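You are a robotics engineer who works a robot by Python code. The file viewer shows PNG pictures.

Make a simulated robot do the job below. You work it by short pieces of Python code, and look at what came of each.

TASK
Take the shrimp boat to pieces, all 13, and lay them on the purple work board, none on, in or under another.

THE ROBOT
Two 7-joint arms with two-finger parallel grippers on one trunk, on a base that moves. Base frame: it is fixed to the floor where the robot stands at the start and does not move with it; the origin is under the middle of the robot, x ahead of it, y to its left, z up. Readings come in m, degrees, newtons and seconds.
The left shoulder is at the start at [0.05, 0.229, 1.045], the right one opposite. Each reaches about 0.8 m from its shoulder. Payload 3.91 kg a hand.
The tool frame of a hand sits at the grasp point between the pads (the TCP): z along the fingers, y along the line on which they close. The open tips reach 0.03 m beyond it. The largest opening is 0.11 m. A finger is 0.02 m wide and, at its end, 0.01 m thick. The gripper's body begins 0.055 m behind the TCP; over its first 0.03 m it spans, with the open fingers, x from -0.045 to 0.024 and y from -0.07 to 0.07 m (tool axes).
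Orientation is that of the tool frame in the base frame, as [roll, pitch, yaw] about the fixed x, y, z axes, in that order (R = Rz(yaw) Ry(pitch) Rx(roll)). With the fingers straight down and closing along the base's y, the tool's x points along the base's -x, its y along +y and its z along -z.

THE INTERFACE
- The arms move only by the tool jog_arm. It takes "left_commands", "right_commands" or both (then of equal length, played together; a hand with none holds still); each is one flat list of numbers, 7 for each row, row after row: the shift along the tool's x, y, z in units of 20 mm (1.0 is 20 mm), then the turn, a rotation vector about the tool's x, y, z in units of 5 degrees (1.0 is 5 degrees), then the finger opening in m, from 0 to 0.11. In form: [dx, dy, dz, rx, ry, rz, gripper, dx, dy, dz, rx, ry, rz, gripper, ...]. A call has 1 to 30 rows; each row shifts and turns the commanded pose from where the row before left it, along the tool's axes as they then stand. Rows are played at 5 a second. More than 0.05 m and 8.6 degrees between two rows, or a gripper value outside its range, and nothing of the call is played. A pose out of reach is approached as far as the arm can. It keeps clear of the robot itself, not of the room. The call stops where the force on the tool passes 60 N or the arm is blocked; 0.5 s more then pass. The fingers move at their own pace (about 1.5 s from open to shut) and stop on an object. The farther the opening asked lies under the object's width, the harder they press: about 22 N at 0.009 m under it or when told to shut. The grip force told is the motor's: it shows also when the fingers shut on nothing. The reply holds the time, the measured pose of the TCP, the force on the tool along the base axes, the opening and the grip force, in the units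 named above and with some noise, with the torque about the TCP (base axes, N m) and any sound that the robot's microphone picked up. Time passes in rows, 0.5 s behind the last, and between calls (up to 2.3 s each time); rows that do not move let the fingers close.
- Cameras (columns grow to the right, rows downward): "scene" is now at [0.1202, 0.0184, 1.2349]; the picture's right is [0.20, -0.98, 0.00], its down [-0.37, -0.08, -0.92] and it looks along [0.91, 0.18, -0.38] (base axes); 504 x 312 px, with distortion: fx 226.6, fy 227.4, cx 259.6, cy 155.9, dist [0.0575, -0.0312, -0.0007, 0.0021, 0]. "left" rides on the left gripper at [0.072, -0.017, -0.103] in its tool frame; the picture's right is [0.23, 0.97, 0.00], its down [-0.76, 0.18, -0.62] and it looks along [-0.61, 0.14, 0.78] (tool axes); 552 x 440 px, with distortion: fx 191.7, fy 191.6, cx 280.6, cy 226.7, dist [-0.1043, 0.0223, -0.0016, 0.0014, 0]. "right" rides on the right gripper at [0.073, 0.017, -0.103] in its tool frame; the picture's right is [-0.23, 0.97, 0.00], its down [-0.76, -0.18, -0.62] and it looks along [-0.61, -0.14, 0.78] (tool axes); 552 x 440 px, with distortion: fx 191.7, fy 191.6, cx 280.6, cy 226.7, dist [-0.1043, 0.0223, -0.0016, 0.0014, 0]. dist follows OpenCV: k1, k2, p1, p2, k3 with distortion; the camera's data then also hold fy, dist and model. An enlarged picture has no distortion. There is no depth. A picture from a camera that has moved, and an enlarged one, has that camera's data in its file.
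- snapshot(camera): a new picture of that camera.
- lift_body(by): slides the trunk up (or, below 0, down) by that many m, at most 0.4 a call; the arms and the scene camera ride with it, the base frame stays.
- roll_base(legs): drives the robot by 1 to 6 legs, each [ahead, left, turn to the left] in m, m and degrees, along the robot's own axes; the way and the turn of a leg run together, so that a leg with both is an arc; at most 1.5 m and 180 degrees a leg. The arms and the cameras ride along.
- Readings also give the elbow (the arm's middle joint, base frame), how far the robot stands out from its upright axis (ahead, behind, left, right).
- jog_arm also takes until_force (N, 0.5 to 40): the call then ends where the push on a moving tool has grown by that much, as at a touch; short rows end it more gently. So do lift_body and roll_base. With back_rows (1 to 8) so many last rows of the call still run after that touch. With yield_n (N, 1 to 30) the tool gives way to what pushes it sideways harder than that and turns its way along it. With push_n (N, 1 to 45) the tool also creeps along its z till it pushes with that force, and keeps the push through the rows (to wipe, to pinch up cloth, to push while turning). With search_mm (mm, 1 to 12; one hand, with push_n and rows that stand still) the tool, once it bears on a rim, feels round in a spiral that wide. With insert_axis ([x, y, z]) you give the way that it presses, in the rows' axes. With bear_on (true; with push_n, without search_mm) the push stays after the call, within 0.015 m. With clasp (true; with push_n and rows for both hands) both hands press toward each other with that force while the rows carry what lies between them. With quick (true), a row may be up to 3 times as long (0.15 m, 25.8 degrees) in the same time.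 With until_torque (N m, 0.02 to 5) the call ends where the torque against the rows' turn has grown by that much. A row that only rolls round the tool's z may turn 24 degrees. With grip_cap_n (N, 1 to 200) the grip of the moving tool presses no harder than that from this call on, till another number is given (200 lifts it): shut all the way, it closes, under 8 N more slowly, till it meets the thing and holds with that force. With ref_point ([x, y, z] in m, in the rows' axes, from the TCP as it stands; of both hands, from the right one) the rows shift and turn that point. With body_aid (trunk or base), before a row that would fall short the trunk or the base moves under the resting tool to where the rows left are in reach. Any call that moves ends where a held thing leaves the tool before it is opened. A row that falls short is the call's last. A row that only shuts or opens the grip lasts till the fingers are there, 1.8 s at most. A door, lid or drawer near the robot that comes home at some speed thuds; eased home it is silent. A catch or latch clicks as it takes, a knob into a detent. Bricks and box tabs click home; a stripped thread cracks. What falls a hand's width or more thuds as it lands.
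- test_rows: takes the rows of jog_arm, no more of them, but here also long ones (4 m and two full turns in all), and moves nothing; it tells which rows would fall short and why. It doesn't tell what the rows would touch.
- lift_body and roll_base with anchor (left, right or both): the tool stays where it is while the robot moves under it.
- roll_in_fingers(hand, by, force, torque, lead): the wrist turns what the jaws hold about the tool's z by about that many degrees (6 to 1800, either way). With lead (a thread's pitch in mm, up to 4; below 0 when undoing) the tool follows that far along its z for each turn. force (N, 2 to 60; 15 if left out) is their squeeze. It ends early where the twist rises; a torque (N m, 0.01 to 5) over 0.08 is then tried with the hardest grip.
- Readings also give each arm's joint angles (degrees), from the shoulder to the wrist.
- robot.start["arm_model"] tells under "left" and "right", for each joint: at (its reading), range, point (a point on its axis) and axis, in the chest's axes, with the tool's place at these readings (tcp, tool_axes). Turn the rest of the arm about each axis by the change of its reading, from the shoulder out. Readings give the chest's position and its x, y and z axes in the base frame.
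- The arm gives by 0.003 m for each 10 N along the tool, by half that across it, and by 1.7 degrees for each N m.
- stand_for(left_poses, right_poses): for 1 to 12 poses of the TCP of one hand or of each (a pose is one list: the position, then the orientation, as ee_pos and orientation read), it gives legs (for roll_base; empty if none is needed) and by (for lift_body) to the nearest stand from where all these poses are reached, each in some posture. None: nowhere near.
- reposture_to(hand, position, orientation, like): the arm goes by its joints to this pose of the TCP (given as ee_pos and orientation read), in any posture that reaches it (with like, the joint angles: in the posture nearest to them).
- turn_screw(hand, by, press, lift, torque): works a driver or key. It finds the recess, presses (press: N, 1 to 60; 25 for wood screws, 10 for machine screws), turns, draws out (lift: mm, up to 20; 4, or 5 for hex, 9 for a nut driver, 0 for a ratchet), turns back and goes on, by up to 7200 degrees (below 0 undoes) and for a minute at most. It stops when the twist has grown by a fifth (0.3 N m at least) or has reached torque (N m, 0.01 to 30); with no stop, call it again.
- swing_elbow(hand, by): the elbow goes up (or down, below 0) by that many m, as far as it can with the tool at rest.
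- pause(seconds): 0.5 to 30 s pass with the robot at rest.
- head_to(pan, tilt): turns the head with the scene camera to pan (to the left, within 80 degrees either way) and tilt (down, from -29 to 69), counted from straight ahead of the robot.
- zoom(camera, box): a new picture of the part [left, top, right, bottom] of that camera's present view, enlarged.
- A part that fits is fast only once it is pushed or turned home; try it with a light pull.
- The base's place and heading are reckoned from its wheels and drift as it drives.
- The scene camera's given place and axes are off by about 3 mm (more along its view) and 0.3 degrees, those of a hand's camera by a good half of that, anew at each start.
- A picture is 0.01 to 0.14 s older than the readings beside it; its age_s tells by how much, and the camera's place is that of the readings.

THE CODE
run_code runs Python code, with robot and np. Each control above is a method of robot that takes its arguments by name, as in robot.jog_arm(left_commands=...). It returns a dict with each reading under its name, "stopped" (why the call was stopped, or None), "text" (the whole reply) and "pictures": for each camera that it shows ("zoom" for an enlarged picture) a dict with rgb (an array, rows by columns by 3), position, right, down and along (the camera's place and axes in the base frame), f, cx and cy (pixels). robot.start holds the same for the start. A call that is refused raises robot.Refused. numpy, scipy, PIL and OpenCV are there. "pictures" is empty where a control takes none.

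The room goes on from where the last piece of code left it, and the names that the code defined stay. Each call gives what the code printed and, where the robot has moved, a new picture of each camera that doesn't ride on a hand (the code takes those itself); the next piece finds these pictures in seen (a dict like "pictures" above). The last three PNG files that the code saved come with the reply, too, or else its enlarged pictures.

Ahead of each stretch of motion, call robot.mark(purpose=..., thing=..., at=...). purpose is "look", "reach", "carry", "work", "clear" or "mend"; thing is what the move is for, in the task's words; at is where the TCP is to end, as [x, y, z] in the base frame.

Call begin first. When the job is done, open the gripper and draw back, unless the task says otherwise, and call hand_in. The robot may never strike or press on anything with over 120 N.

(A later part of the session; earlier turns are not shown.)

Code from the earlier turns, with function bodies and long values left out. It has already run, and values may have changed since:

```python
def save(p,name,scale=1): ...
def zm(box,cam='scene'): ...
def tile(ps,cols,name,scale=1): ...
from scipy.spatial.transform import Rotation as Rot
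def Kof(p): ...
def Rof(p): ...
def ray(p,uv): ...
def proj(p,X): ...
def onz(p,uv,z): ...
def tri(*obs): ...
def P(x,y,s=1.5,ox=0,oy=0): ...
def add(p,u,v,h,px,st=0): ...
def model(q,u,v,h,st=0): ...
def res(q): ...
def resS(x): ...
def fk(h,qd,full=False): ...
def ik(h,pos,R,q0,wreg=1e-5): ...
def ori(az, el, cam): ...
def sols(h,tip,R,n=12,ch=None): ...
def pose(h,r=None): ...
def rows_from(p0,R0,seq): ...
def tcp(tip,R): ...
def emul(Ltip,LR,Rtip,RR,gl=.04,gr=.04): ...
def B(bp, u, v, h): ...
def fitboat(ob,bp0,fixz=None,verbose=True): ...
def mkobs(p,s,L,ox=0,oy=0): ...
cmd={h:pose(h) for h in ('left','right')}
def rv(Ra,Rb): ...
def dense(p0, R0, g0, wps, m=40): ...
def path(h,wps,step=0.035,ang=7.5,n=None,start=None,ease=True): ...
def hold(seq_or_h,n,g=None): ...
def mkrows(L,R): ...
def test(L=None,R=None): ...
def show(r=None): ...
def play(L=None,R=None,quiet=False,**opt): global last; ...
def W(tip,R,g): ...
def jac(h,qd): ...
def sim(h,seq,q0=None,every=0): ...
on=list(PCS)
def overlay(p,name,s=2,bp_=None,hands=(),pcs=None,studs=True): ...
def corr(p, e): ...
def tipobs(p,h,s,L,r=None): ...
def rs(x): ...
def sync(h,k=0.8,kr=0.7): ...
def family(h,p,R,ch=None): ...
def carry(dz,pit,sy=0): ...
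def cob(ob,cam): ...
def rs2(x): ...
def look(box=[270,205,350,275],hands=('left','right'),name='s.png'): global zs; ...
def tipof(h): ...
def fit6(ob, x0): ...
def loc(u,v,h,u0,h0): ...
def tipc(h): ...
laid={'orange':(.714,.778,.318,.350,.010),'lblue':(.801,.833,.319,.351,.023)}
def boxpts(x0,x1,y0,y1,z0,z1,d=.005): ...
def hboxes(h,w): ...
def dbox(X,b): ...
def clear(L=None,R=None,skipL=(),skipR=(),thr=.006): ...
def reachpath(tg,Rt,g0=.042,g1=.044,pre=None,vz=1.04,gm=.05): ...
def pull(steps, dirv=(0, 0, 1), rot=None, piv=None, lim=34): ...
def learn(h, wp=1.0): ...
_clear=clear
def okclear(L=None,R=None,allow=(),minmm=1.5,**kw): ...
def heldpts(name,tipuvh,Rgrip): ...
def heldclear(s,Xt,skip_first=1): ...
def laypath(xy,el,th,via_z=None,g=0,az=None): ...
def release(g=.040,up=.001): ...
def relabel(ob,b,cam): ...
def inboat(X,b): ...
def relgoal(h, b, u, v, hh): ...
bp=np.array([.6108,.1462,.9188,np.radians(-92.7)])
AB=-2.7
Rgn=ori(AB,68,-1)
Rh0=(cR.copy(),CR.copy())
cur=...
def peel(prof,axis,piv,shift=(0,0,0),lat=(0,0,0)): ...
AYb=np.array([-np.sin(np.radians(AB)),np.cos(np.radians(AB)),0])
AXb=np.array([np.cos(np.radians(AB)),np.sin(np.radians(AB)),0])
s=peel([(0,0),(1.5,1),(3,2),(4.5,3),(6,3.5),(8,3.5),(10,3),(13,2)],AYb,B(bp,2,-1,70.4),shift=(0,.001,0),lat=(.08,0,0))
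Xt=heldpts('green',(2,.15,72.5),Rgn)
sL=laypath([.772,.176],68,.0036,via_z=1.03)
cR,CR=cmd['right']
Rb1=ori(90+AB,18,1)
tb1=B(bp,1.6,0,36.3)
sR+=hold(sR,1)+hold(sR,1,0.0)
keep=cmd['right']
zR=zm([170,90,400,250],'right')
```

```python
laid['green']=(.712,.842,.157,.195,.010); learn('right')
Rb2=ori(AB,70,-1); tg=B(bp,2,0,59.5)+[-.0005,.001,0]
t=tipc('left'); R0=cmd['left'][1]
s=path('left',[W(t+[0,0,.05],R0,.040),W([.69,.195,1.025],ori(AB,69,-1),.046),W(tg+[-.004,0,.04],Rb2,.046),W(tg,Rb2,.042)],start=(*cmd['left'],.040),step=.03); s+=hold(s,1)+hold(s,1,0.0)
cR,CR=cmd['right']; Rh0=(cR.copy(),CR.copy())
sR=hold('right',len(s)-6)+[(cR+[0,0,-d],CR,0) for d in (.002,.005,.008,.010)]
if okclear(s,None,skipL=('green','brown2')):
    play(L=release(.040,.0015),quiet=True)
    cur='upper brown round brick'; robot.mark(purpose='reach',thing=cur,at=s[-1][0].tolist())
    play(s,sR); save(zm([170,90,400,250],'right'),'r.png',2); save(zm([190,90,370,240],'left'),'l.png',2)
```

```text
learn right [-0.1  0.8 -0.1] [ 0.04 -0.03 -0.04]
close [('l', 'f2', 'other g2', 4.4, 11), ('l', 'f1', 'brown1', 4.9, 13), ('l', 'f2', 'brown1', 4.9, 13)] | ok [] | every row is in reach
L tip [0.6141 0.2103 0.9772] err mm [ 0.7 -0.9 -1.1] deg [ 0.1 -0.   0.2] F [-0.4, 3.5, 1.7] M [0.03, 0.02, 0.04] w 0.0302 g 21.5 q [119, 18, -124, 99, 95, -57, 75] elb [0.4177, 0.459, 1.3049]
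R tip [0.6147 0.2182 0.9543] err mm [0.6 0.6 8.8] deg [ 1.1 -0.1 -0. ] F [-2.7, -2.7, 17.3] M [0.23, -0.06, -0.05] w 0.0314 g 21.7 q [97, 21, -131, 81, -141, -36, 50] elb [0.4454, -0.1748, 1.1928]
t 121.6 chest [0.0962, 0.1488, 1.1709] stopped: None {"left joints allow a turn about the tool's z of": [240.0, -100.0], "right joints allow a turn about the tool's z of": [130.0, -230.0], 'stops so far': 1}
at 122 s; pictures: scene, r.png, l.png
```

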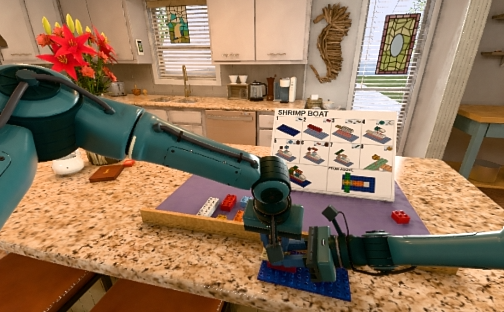

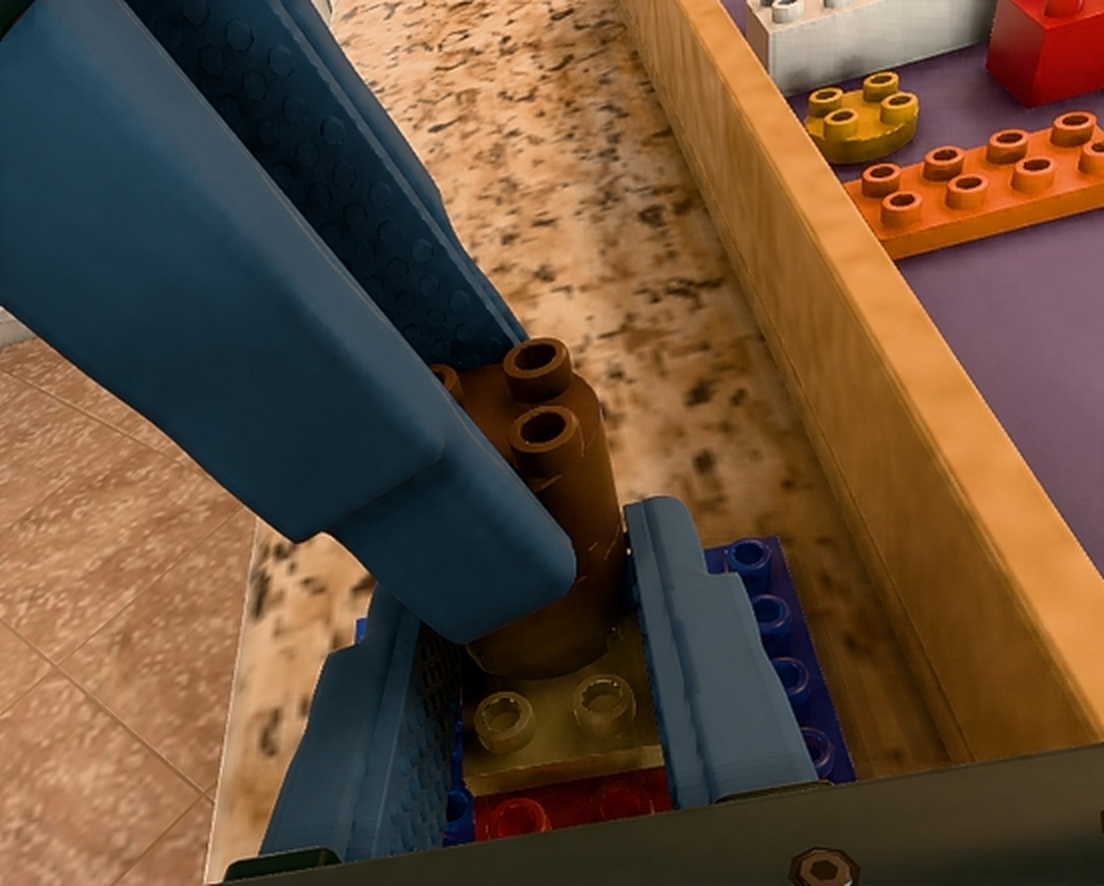

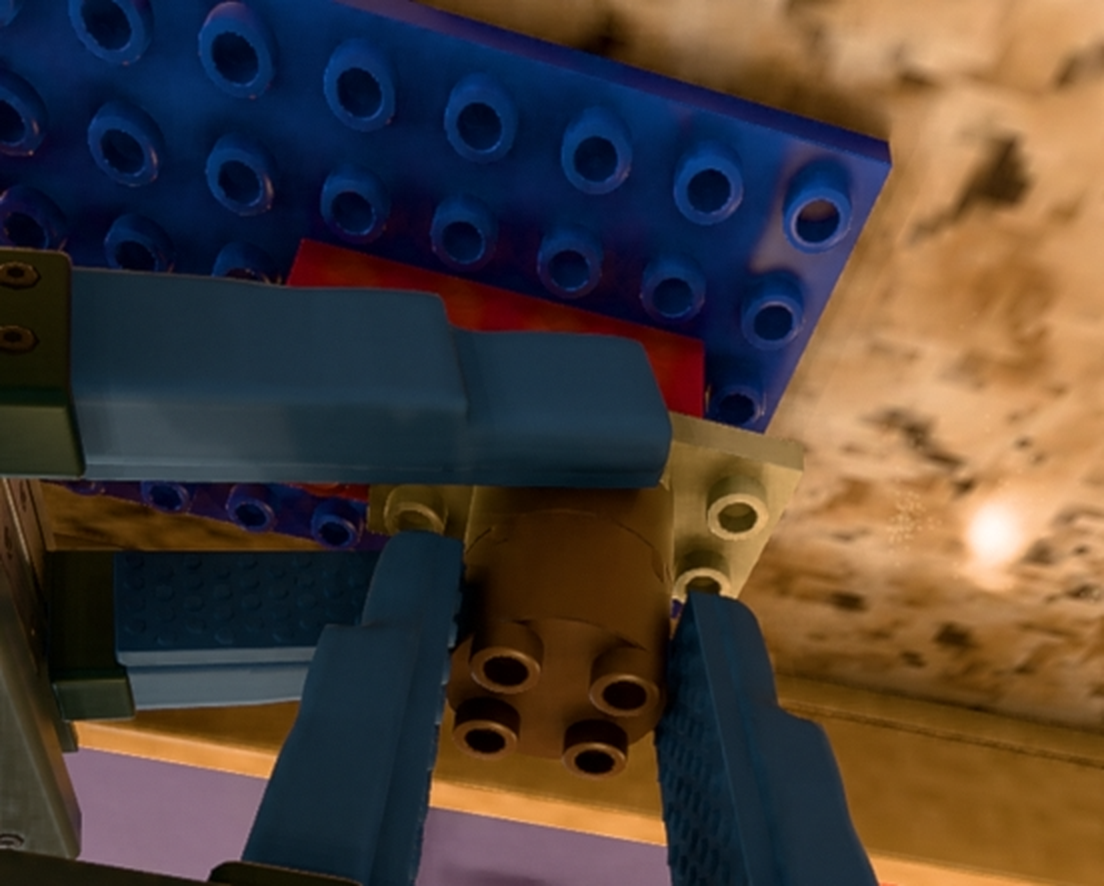

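```python
robot.mark(purpose='work',thing=cur,at=(cmd['left'][0]+[0,0,.014]).tolist())
s=peel([(0,0),(1.5,-1),(3,-2),(4.5,-3),(6,-3.5),(8,-3.5),(10,-3),(13,-2)],AXb,B(bp,1,0,51.2),shift=(0,.001,0),lat=(.08,0,0))
play(s); save(zm([170,70,400,250],'right'),'r.png',2); save(zm([190,90,370,240],'left'),'l.png',2)
```

```text
L tip [0.6147 0.2114 0.9917] err mm [ 0.4 -1.1 -0.1] deg [0.1 0.2 0. ] F [0.1, -0.2, 0.8] M [0.02, 0.03, 0.01] w 0.0302 g 22.2 q [120, 20, -122, 100, 96, -58, 73] elb [0.4112, 0.4693, 1.3085]
R tip [0.6141 0.2184 0.9537] err mm [-0.   0.8  8.2] deg [ 1.2 -0.1 -0. ] F [-0.2, -1.3, 17.4] M [0.28, -0.06, 0.13] w 0.0314 g 21.6 q [97, 21, -131, 81, -141, -36, 50] elb [0.443, -0.1754, 1.1946]
t 123.6 chest [0.0964, 0.1486, 1.1709] stopped: None {"left joints allow a turn about the tool's z of": [240.0, -100.0], 'heard': 'pop', 'stops so far': 1}
at 124 s; pictures: scene, r.png, l.png
```

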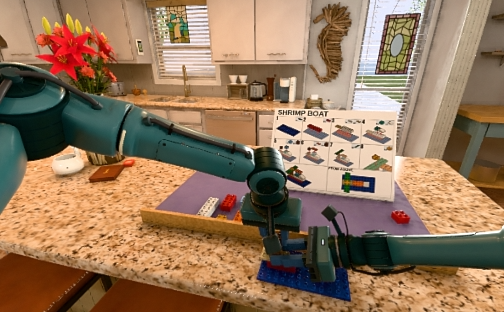

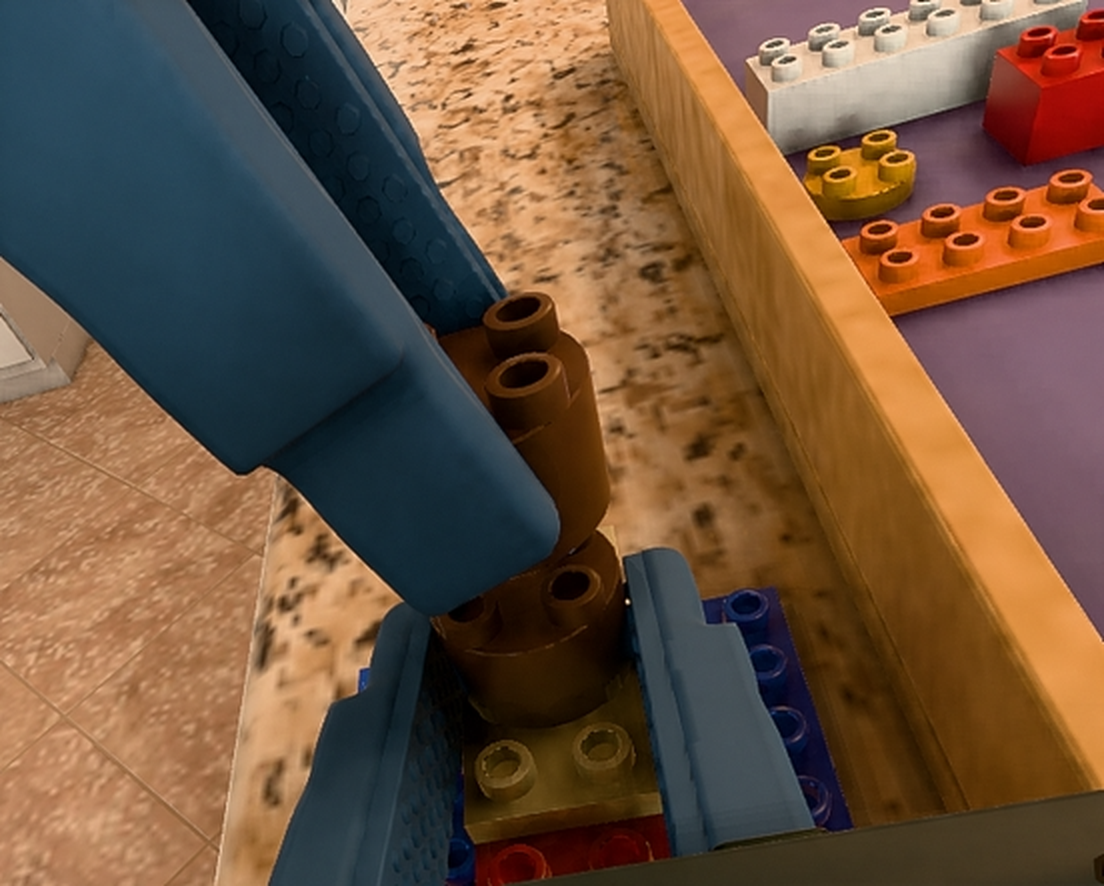

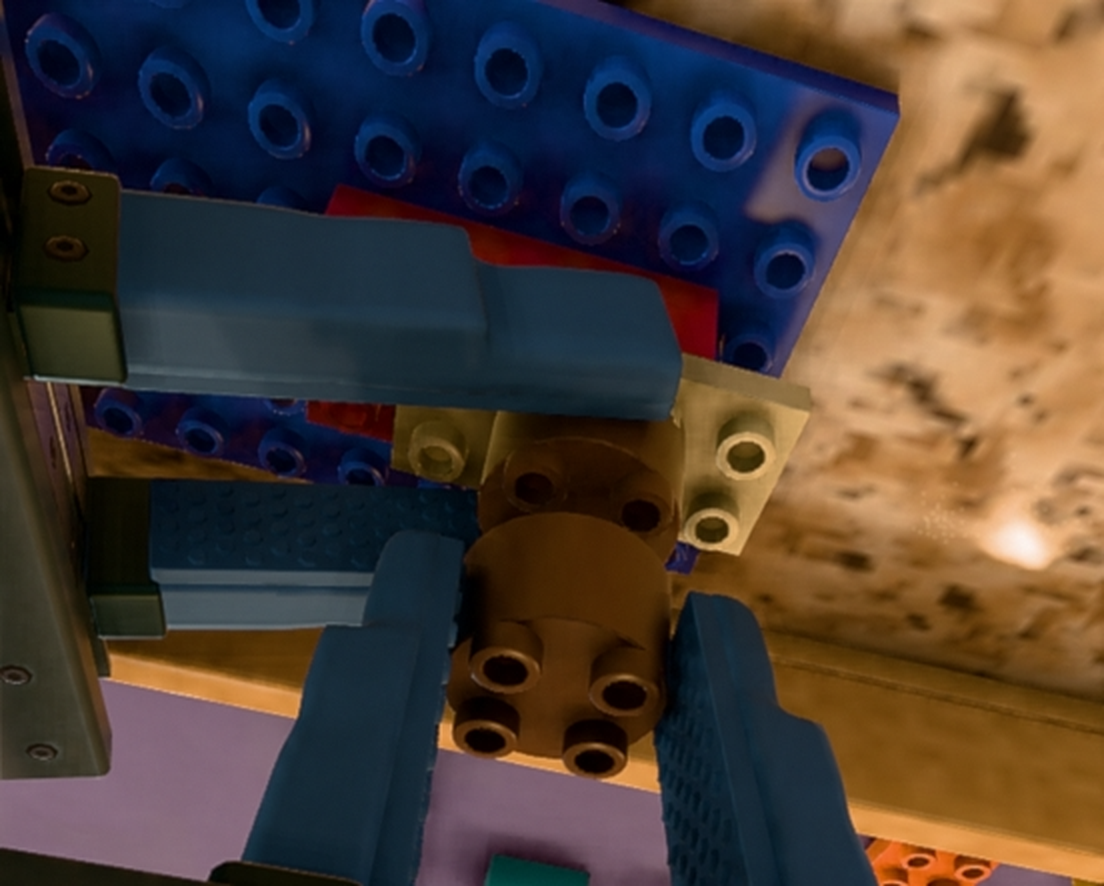

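```python
on.remove('brown2'); learn('left',.8)
Xt=heldpts('brown2',(2,0,59.2),Rb2)
sL=laypath([.762,.231],70,.0090,via_z=1.02)
cR,CR=cmd['right']
Rf=ori(90+AB,28,1); tf=B(bp,2.21,0,10+8.83+1.0)
sR=[(cR+[0,0,.005],CR,0),(*Rh0,0),(*Rh0,.05),(*Rh0,.072),(*Rh0,.072)]
sR+=path('right',[W(tf+[0,0,.002],Rf,.072)],step=.006,ang=3,start=sR[-1])
keep=cmd['right']; cmd['right']=Rh0; _clear(sL,[(*Rh0,0)]+sR[1:],skipR=('brown1','tan')); heldclear(sL,Xt); cmd['right']=keep
T=test(sL,sR); print(len(sL),len(sR),T)
```

```text
learn left [ 0.  -0.1 -0. ] [0.01 0.02 0.  ]
close: [('r', 'f1', 'redA', np.float64(1.1), 1), ('r', 'f2', 'redA', np.float64(1.1), 1), ('r', 'f1', 'base', np.float64(3.0), 11), ('r', 'f2', 'base', np.float64(3.0), 11), ('l', 'f1', 'board', np.float64(5.6), 10), ('l', 'f2', 'board', np.float64(5.6), 10)]
held {'laid teal': (np.float64(12.8), 7)} ends [0.746 0.215 0.931] [0.778 0.247 0.954]
10 11 every row is in reach
at 124 s; pictures: scene
```

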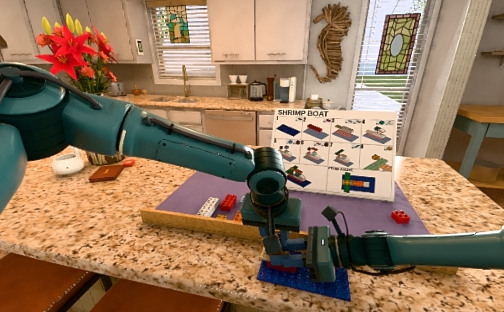

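```python
robot.mark(purpose='carry',thing=cur,at=sL[-1][0].tolist()); play(sL,sR); learn('right')
look([245,190,365,305])
```

```text
L tip [0.7646 0.2303 0.9378] err mm [ 2.7 -0.8 -1.4] deg [ 0.2  0.1 -0. ] F [-0.2, -0.2, 2.2] M [0.01, 0.02, -0.03] w 0.0302 g 21.6 q [101, 8, -121, 54, 103, -59, 44] elb [0.4536, 0.3994, 1.2218]
R tip [0.6132 0.2056 0.9404] err mm [-0.6 -1.1 -0.1] deg [-0.2 -0.  -0.4] F [0.4, 0.7, 0.2] M [0.03, 0.0, 0.0] w 0.0715 g 0.1 q [105, 17, -139, 84, -144, -32, 58] elb [0.4452, -0.1561, 1.2311]
t 126.3 chest [0.0981, 0.1483, 1.1691] stopped: None {"left joints allow a turn about the tool's z of": [210.0, -130.0], "right joints allow a turn about the tool's z of": [120.0, -240.0], 'stops so far': 1}
learn right [-0.1 -0.3 -0. ] [-0.05 -0.01 -0.09]
at 126 s; pictures: scene, s.png
```

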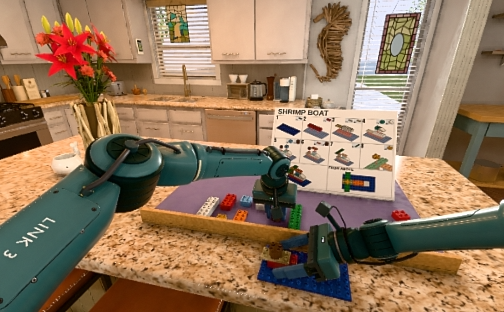

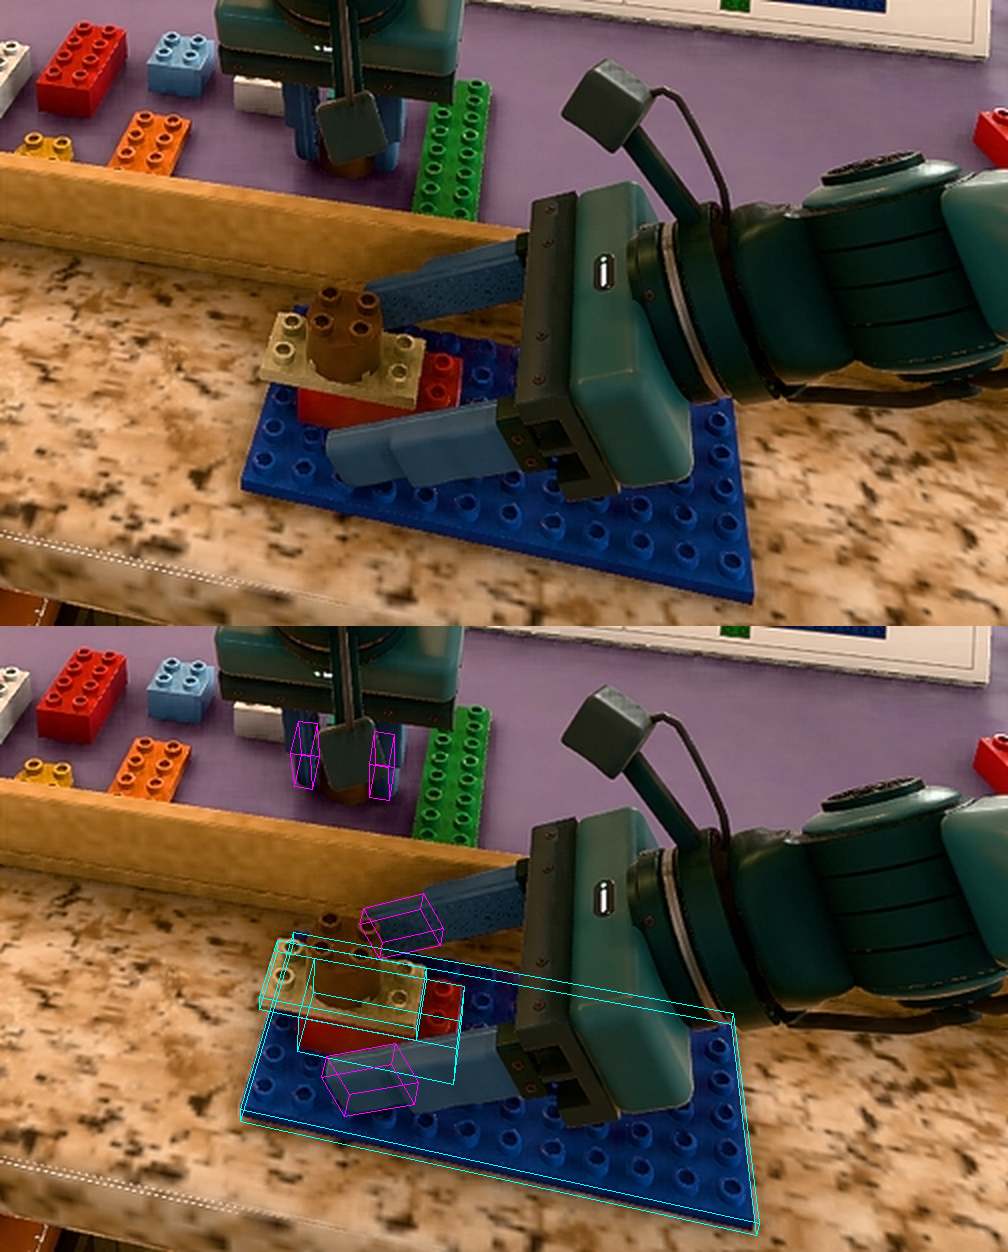

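```python
laid['brown2']=(.748,.780,.215,.247,.023)
Rt=ori(-90+AB,72,-1); tg=B(bp,1.9,0,40.5)
s=reachpath(tg,Rt,g0=.040,g1=.042,pre=tg+[0,.010,.05],vz=1.01,gm=.046); s+=hold(s,1)+hold(s,1,0.0)
cR,CR=cmd['right']; Rh0=(cR.copy(),CR.copy())
sR=hold('right',len(s)-7)+[(cR+[0,0,-d],CR,.072) for d in (.002,.004,.007,.010,.013)]
if okclear(s,None,skipL=('brown2','brown1')):
    play(L=release(.040,.001),quiet=True)
    cur='lower brown round brick'; robot.mark(purpose='reach',thing=cur,at=s[-1][0].tolist())
    play(s,sR); look([250,220,330,285])
```

```text
close [('l', 'f1', 'tan', 5.4, 19), ('l', 'f2', 'tan', 5.4, 19)] | ok [] | every row is in reach
L tip [0.6141 0.2112 0.9613] err mm [ 0.1 -0.5  2. ] deg [-0.1 -0.2  0.1] F [1.9, 0.8, 1.0] M [-0.03, -0.07, 0.05] w 0.0303 g 21.9 q [100, 28, -105, 84, 112, -67, -42] elb [0.4269, 0.5087, 1.2161]
R tip [0.6141 0.2085 0.9387] err mm [ 0.4  1.7 10.3] deg [ 1.6 -0.1 -0.1] F [-0.8, 0.3, 22.4] M [0.5, 0.15, 0.03] w 0.0715 g 0.2 q [103, 17, -138, 82, -143, -33, 56] elb [0.4428, -0.1603, 1.2254]
t 132.0 chest [0.0969, 0.148, 1.1709] stopped: None {"left joints allow a turn about the tool's z of": [130.0, -240.0], "right joints allow a turn about the tool's z of": [120.0, -240.0], 'stops so far': 1}
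at 132 s; pictures: scene, s.png
```

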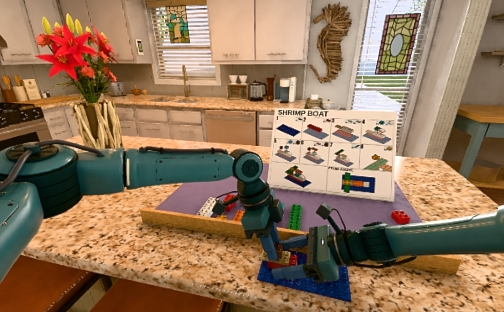

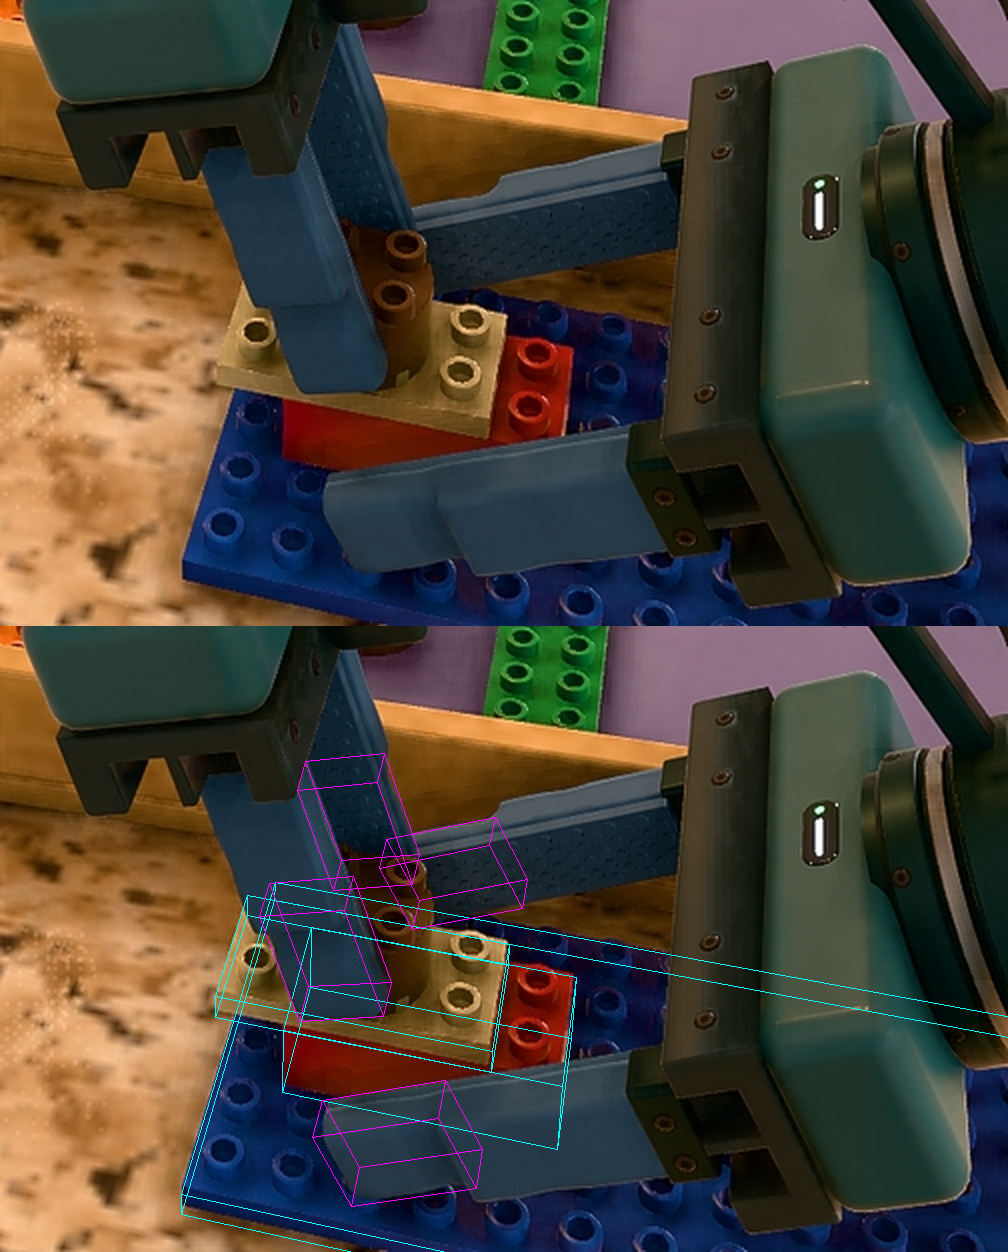

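```python
robot.mark(purpose='work',thing=cur,at=(cmd['left'][0]+[0,0,.014]).tolist())
s=peel([(.3,1.5),(.8,3),(1.5,4.5),(2.5,6),(4,6.5),(6,6),(8.5,5),(12,3.5)],AYb,B(bp,2,-1.05,32),lat=(.08,0,0))
play(s); look([250,220,330,285])
```

```text
L tip [0.6155 0.2106 0.9734] err mm [ 0.3 -1.2  1.1] deg [0.1 0.4 0. ] F [-0.3, 0.0, -0.4] M [-0.01, 0.03, -0.01] w 0.0305 g 22.1 q [100, 26, -103, 79, 116, -72, -44] elb [0.4314, 0.496, 1.2102]
R tip [0.6139 0.2084 0.9387] err mm [ 0.2  1.6 10.3] deg [ 1.6 -0.1 -0.1] F [-0.1, 0.2, 22.7] M [0.52, 0.07, -0.02] w 0.0715 g 0.1 q [103, 17, -138, 82, -143, -33, 56] elb [0.4428, -0.1603, 1.2254]
t 134.1 chest [0.0967, 0.148, 1.1709] stopped: None {"left joints allow a turn about the tool's z of": [130.0, -240.0], 'heard': 'pop', 'stops so far': 1}
at 134 s; pictures: scene, s.png
```

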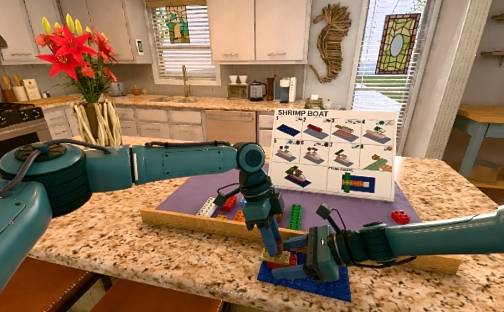

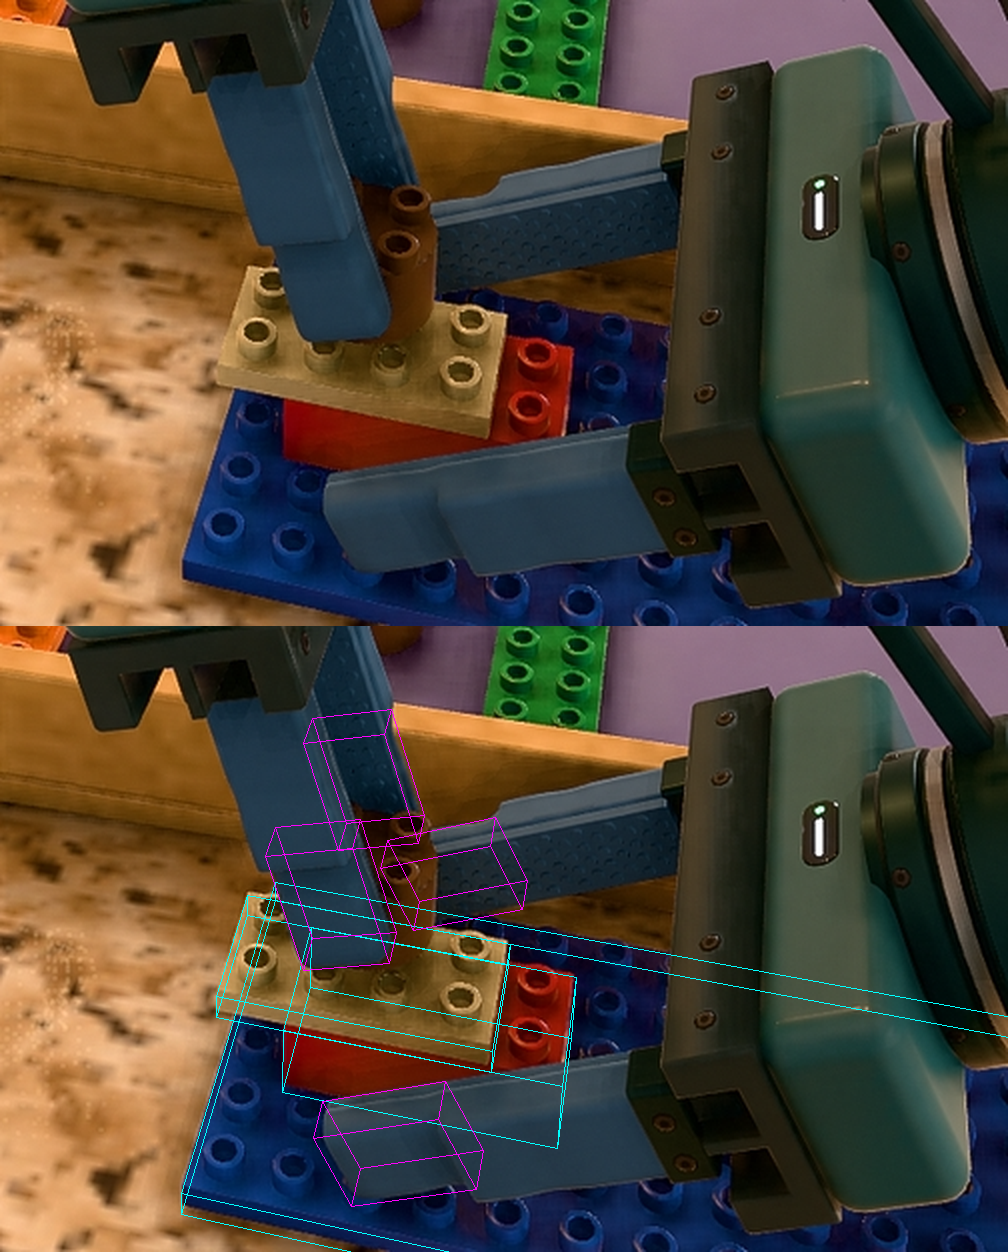

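```python
on.remove('brown1'); learn('left',.8)
Xt=heldpts('brown1',(1.9,0,41.2),Rt)
sL=laypath([.719,.231],72,.0095,via_z=1.015)
keep=cmd['right']; cmd['right']=pose('right'); good=heldclear(sL,Xt)&okclear(sL,None); cmd['right']=keep
if good:
    robot.mark(purpose='carry',thing=cur,at=sL[-1][0].tolist()); play(sL)
    save(zm([170,60,400,240],'left'),'l.png',2)
```

```text
learn left [ 0.  -0.1  0.1] [0.01 0.04 0.  ]
held {'rim': (np.float64(12.6), 14), 'laid brown2': (np.float64(11.0), 15)} ends [0.704 0.215 0.931] [0.737 0.247 0.953]
close [] | ok [] | every row is in reach
L tip [0.7175 0.2325 0.9399] err mm [-1.4  1.6  0.3] deg [-0.1  0.2  0.1] F [-0.6, 0.4, 2.6] M [-0.02, 0.02, 0.0] w 0.0305 g 21.9 q [106, 13, -123, 70, 102, -58, 52] elb [0.4457, 0.4299, 1.2456]
R tip [0.6139 0.2084 0.9387] err mm [ 0.2  1.6 10.3] deg [ 1.6 -0.2 -0.2] F [0.1, 0.4, 21.4] M [0.49, 0.09, -0.02] w 0.0714 g 0.0 q [103, 17, -138, 82, -143, -33, 56] elb [0.4428, -0.1603, 1.2254]
t 138.0 chest [0.0967, 0.1492, 1.1703] stopped: None {"left joints allow a turn about the tool's z of": [220.0, -120.0], 'stops so far': 1}
at 138 s; pictures: scene, l.png
```

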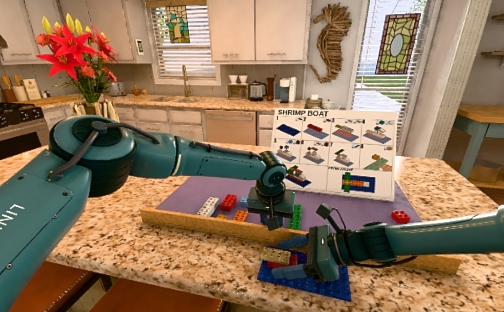

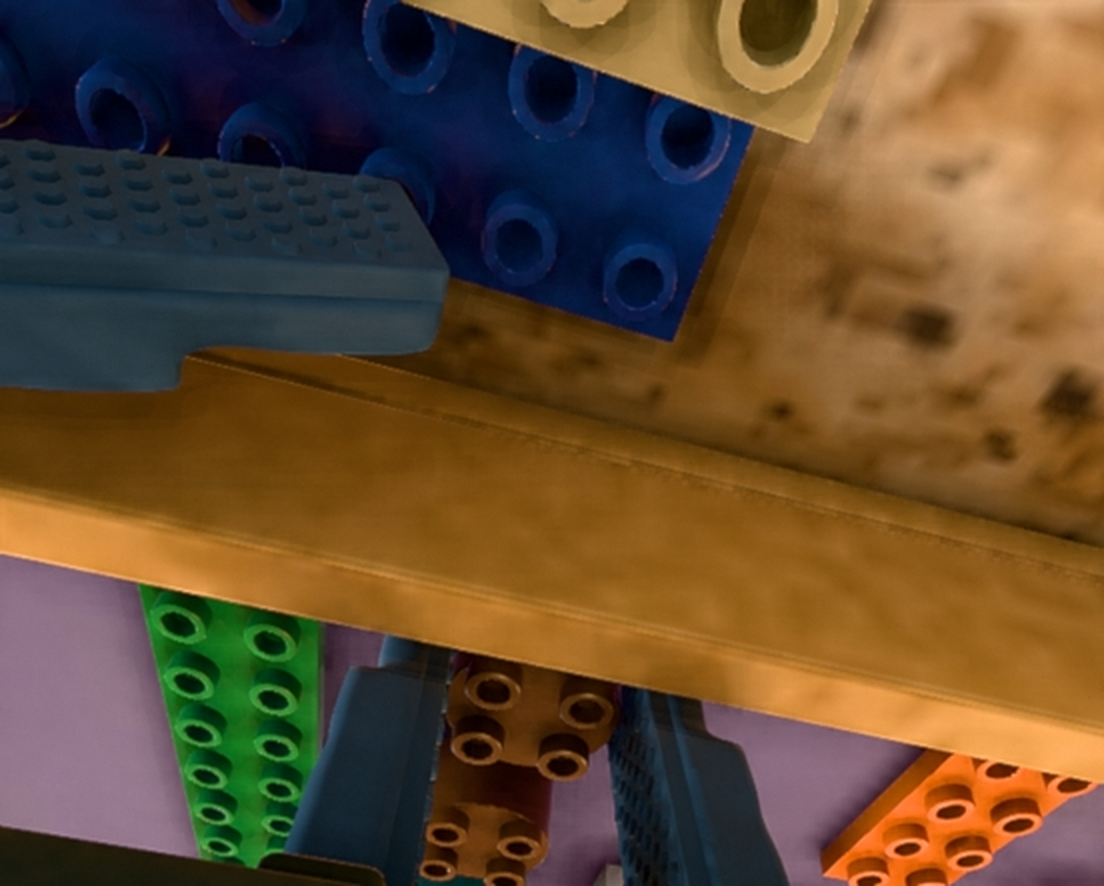

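```python
laid['brown1']=(.703,.736,.216,.248,.023)
Rt=ori(-90+AB,75,-1); tg=B(bp,1.0,0,27.6)
s=reachpath(tg,Rt,g0=.040,g1=.042,pre=tg+[0,.008,.055],vz=1.005,gm=.046); s+=hold(s,1)+hold(s,1,0.0)
keep=cmd['right']; cmd['right']=pose('right'); good=okclear(s,None,skipL=('brown1','tan'),minmm=1.0); cmd['right']=keep
if good:
    play(L=release(.040,.001),quiet=True)
    cur='tan plate'; robot.mark(purpose='reach',thing=cur,at=s[-1][0].tolist())
    play(s); look([250,230,310,280]); save(zm([215,130,345,240],'left'),'l.png',2)
```

```text
close [('l', 'f1', 'redA', 2.4, 19), ('l', 'f2', 'redA', 2.4, 19)] | ok [] | every row is in reach
L tip [0.6146 0.2251 0.9461] err mm [ 0.1 -1.  -0.3] deg [-0.  0.  0.] F [-1.6, -0.2, 0.2] M [-0.01, 0.05, -0.02] w 0.0306 g 21.8 q [101, 28, -108, 84, 112, -67, -43] elb [0.4275, 0.5043, 1.2138]
R tip [0.6138 0.2084 0.9387] err mm [ 0.1  1.6 10.3] deg [ 1.6 -0.1 -0.1] F [-0.9, -0.5, 21.9] M [0.51, 0.12, 0.02] w 0.0715 g 0.0 q [104, 17, -138, 83, -143, -33, 56] elb [0.4463, -0.1588, 1.2222]
t 143.5 chest [0.0972, 0.1492, 1.1677] stopped: None {"left joints allow a turn about the tool's z of": [130.0, -230.0], 'stops so far': 1}
at 143 s; pictures: scene, s.png, l.png
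```

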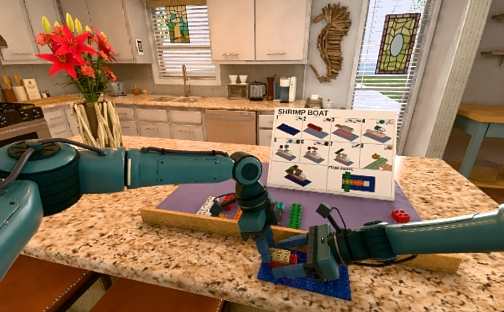

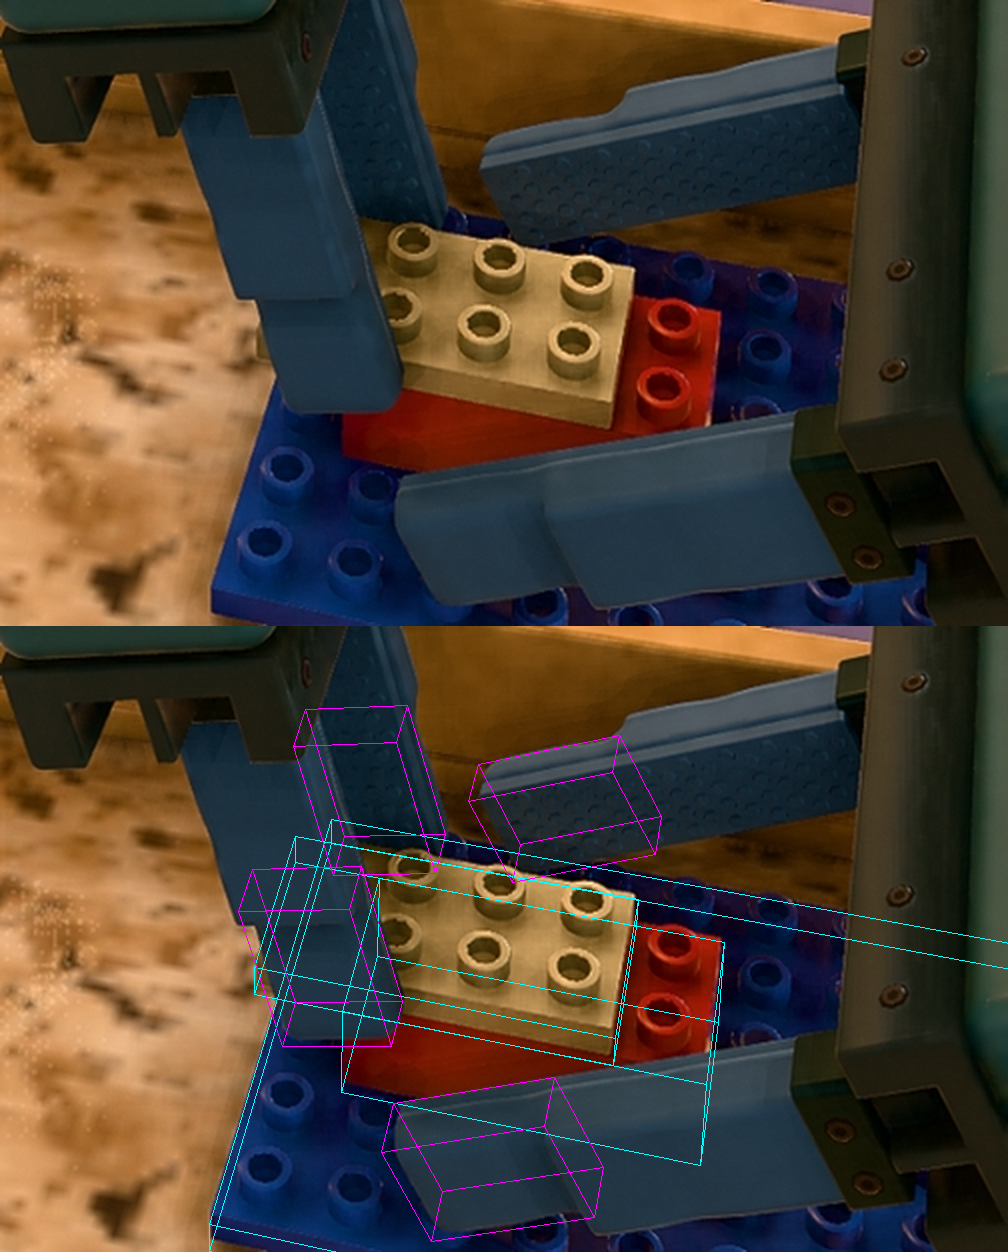

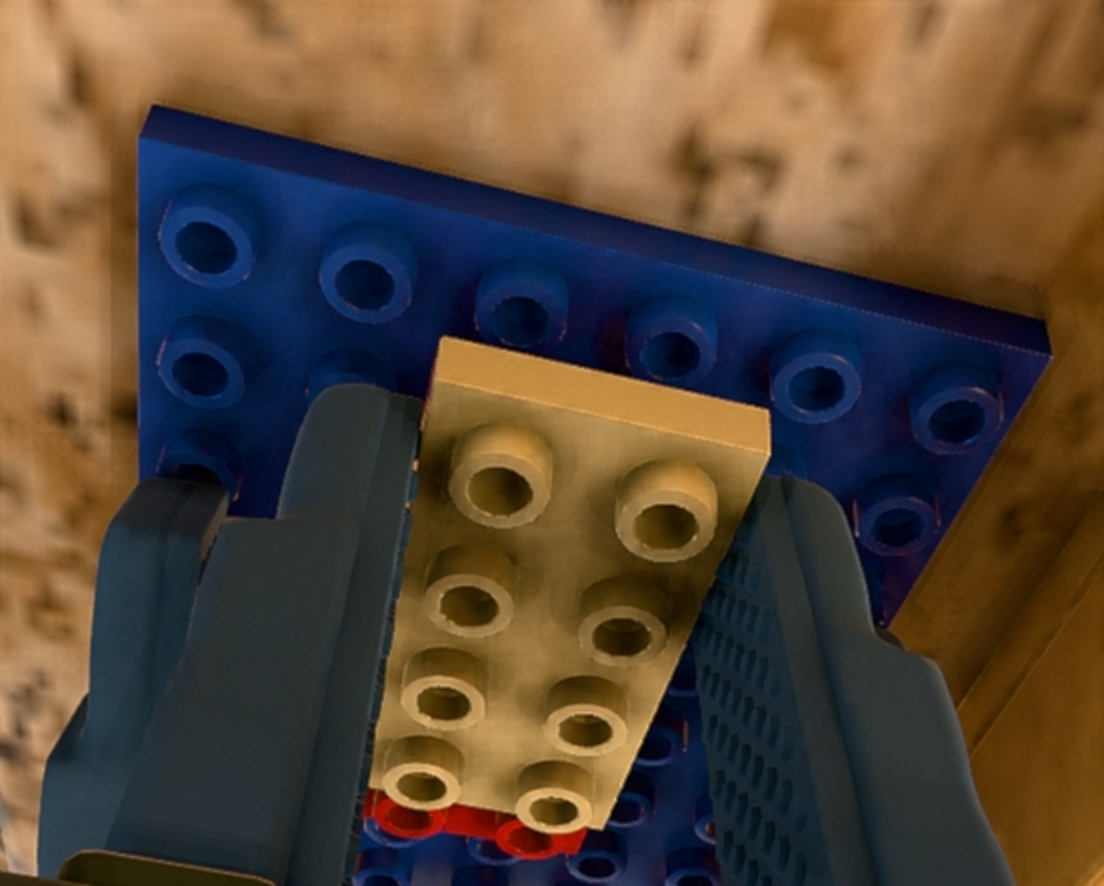

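```python
robot.mark(purpose='work',thing=cur,at=(cmd['left'][0]+[0,0,.015]).tolist())
s=peel([(.7,1),(1.5,2.2),(2.2,3.5),(3,5),(4,6),(6,6),(8.5,5),(12,3)],AXb,B(bp,4,0,25.6),lat=(.05,0,0))
play(s); look([250,225,320,283]); zL=zm([215,130,345,240],'left'); save(zL,'l.png',2)
```

```text
L tip [0.6163 0.2254 0.9617] err mm [ 1.  -0.6  0.8] deg [ 0.1 -0.2  0.1] F [0.4, -0.1, -0.5] M [0.0, 0.01, 0.0] w 0.0306 g 22.6 q [103, 26, -108, 83, 111, -70, -41] elb [0.4289, 0.4994, 1.2277]
R tip [0.614  0.2084 0.9387] err mm [ 0.3  1.6 10.3] deg [ 1.6 -0.1 -0.1] F [-0.4, 0.2, 21.9] M [0.49, 0.14, 0.03] w 0.0715 g 0.2 q [104, 17, -138, 83, -143, -33, 56] elb [0.4463, -0.1588, 1.2222]
t 145.5 chest [0.0973, 0.1493, 1.1677] stopped: None {"left joints allow a turn about the tool's z of": [130.0, -230.0], 'heard': 'pop', 'stops so far': 1}
at 145 s; pictures: scene, s.png, l.png
```

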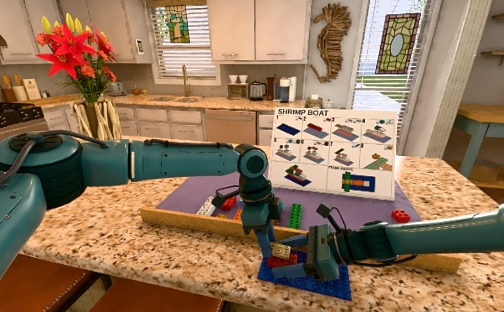

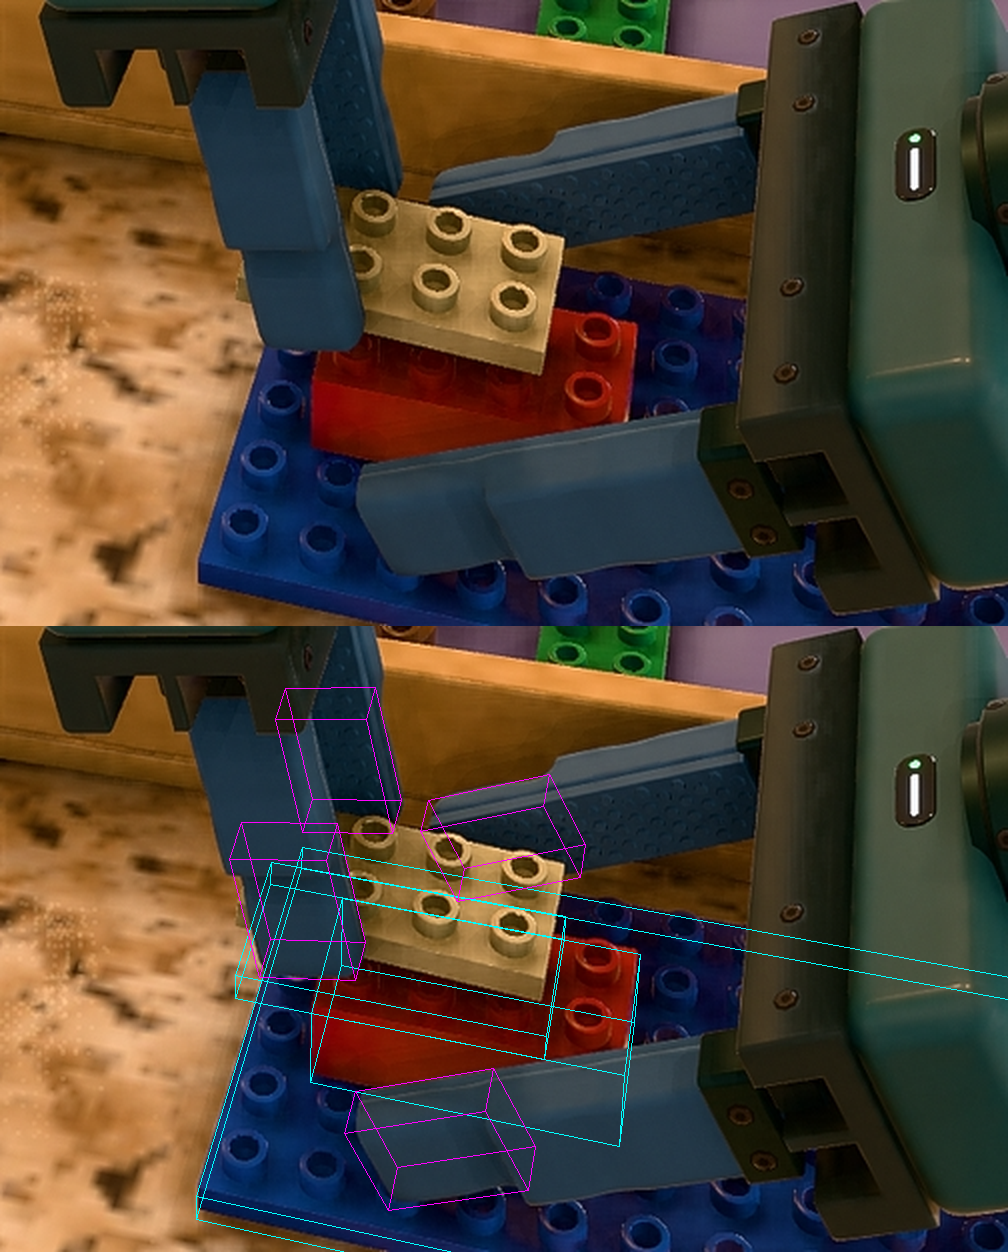

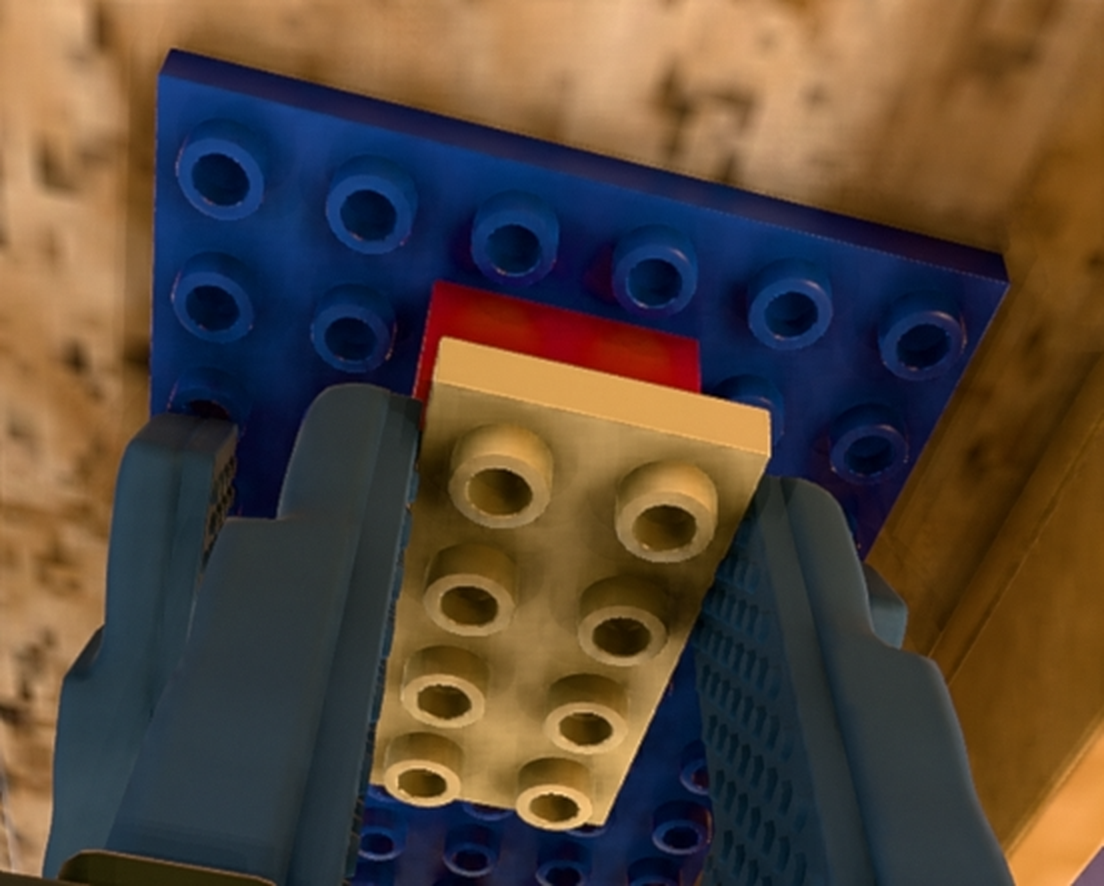

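```python
on.remove('tan'); learn('left',.8)
Xt=heldpts('tan',(1.0,0,27.6),Rt)
sL=laypath([.731,.284],74.6,.0032,via_z=1.01)
keep=cmd['right']; cmd['right']=pose('right'); good=heldclear(sL,Xt)&okclear(sL,None,allow=[('l','f','board')]); cmd['right']=keep
if good:
    robot.mark(purpose='carry',thing=cur,at=sL[-1][0].tolist()); play(sL)
    save(zm([170,60,400,240],'left'),'l.png',2)
```

```text
learn left [ 0.1 -0.   0.1] [ 0.01 -0.02  0.01]
held {} ends [0.715 0.267 0.931] [0.779 0.3   0.942]
close [('l', 'f1', 'board', 0.5, 18), ('l', 'f2', 'board', 0.5, 18)] | ok [] | every row is in reach
L tip [0.7299 0.2848 0.9352] err mm [-1.1  0.8  1.8] deg [ 0.1 -0.1 -0.2] F [-1.1, 1.2, 3.5] M [-0.04, 0.07, -0.04] w 0.0306 g 21.9 q [104, 18, -122, 66, 104, -60, 43] elb [0.4407, 0.457, 1.2325]
R tip [0.6137 0.2084 0.9387] err mm [ 0.   1.6 10.3] deg [ 1.6 -0.2 -0.2] F [0.9, 1.0, 19.7] M [0.47, 0.15, 0.0] w 0.0714 g 0.1 q [103, 17, -138, 82, -143, -33, 56] elb [0.4467, -0.1607, 1.2226]
t 149.3 chest [0.0964, 0.1485, 1.1718] stopped: None {"left joints allow a turn about the tool's z of": [210.0, -130.0], 'stops so far': 1}
at 149 s; pictures: scene, l.png
```

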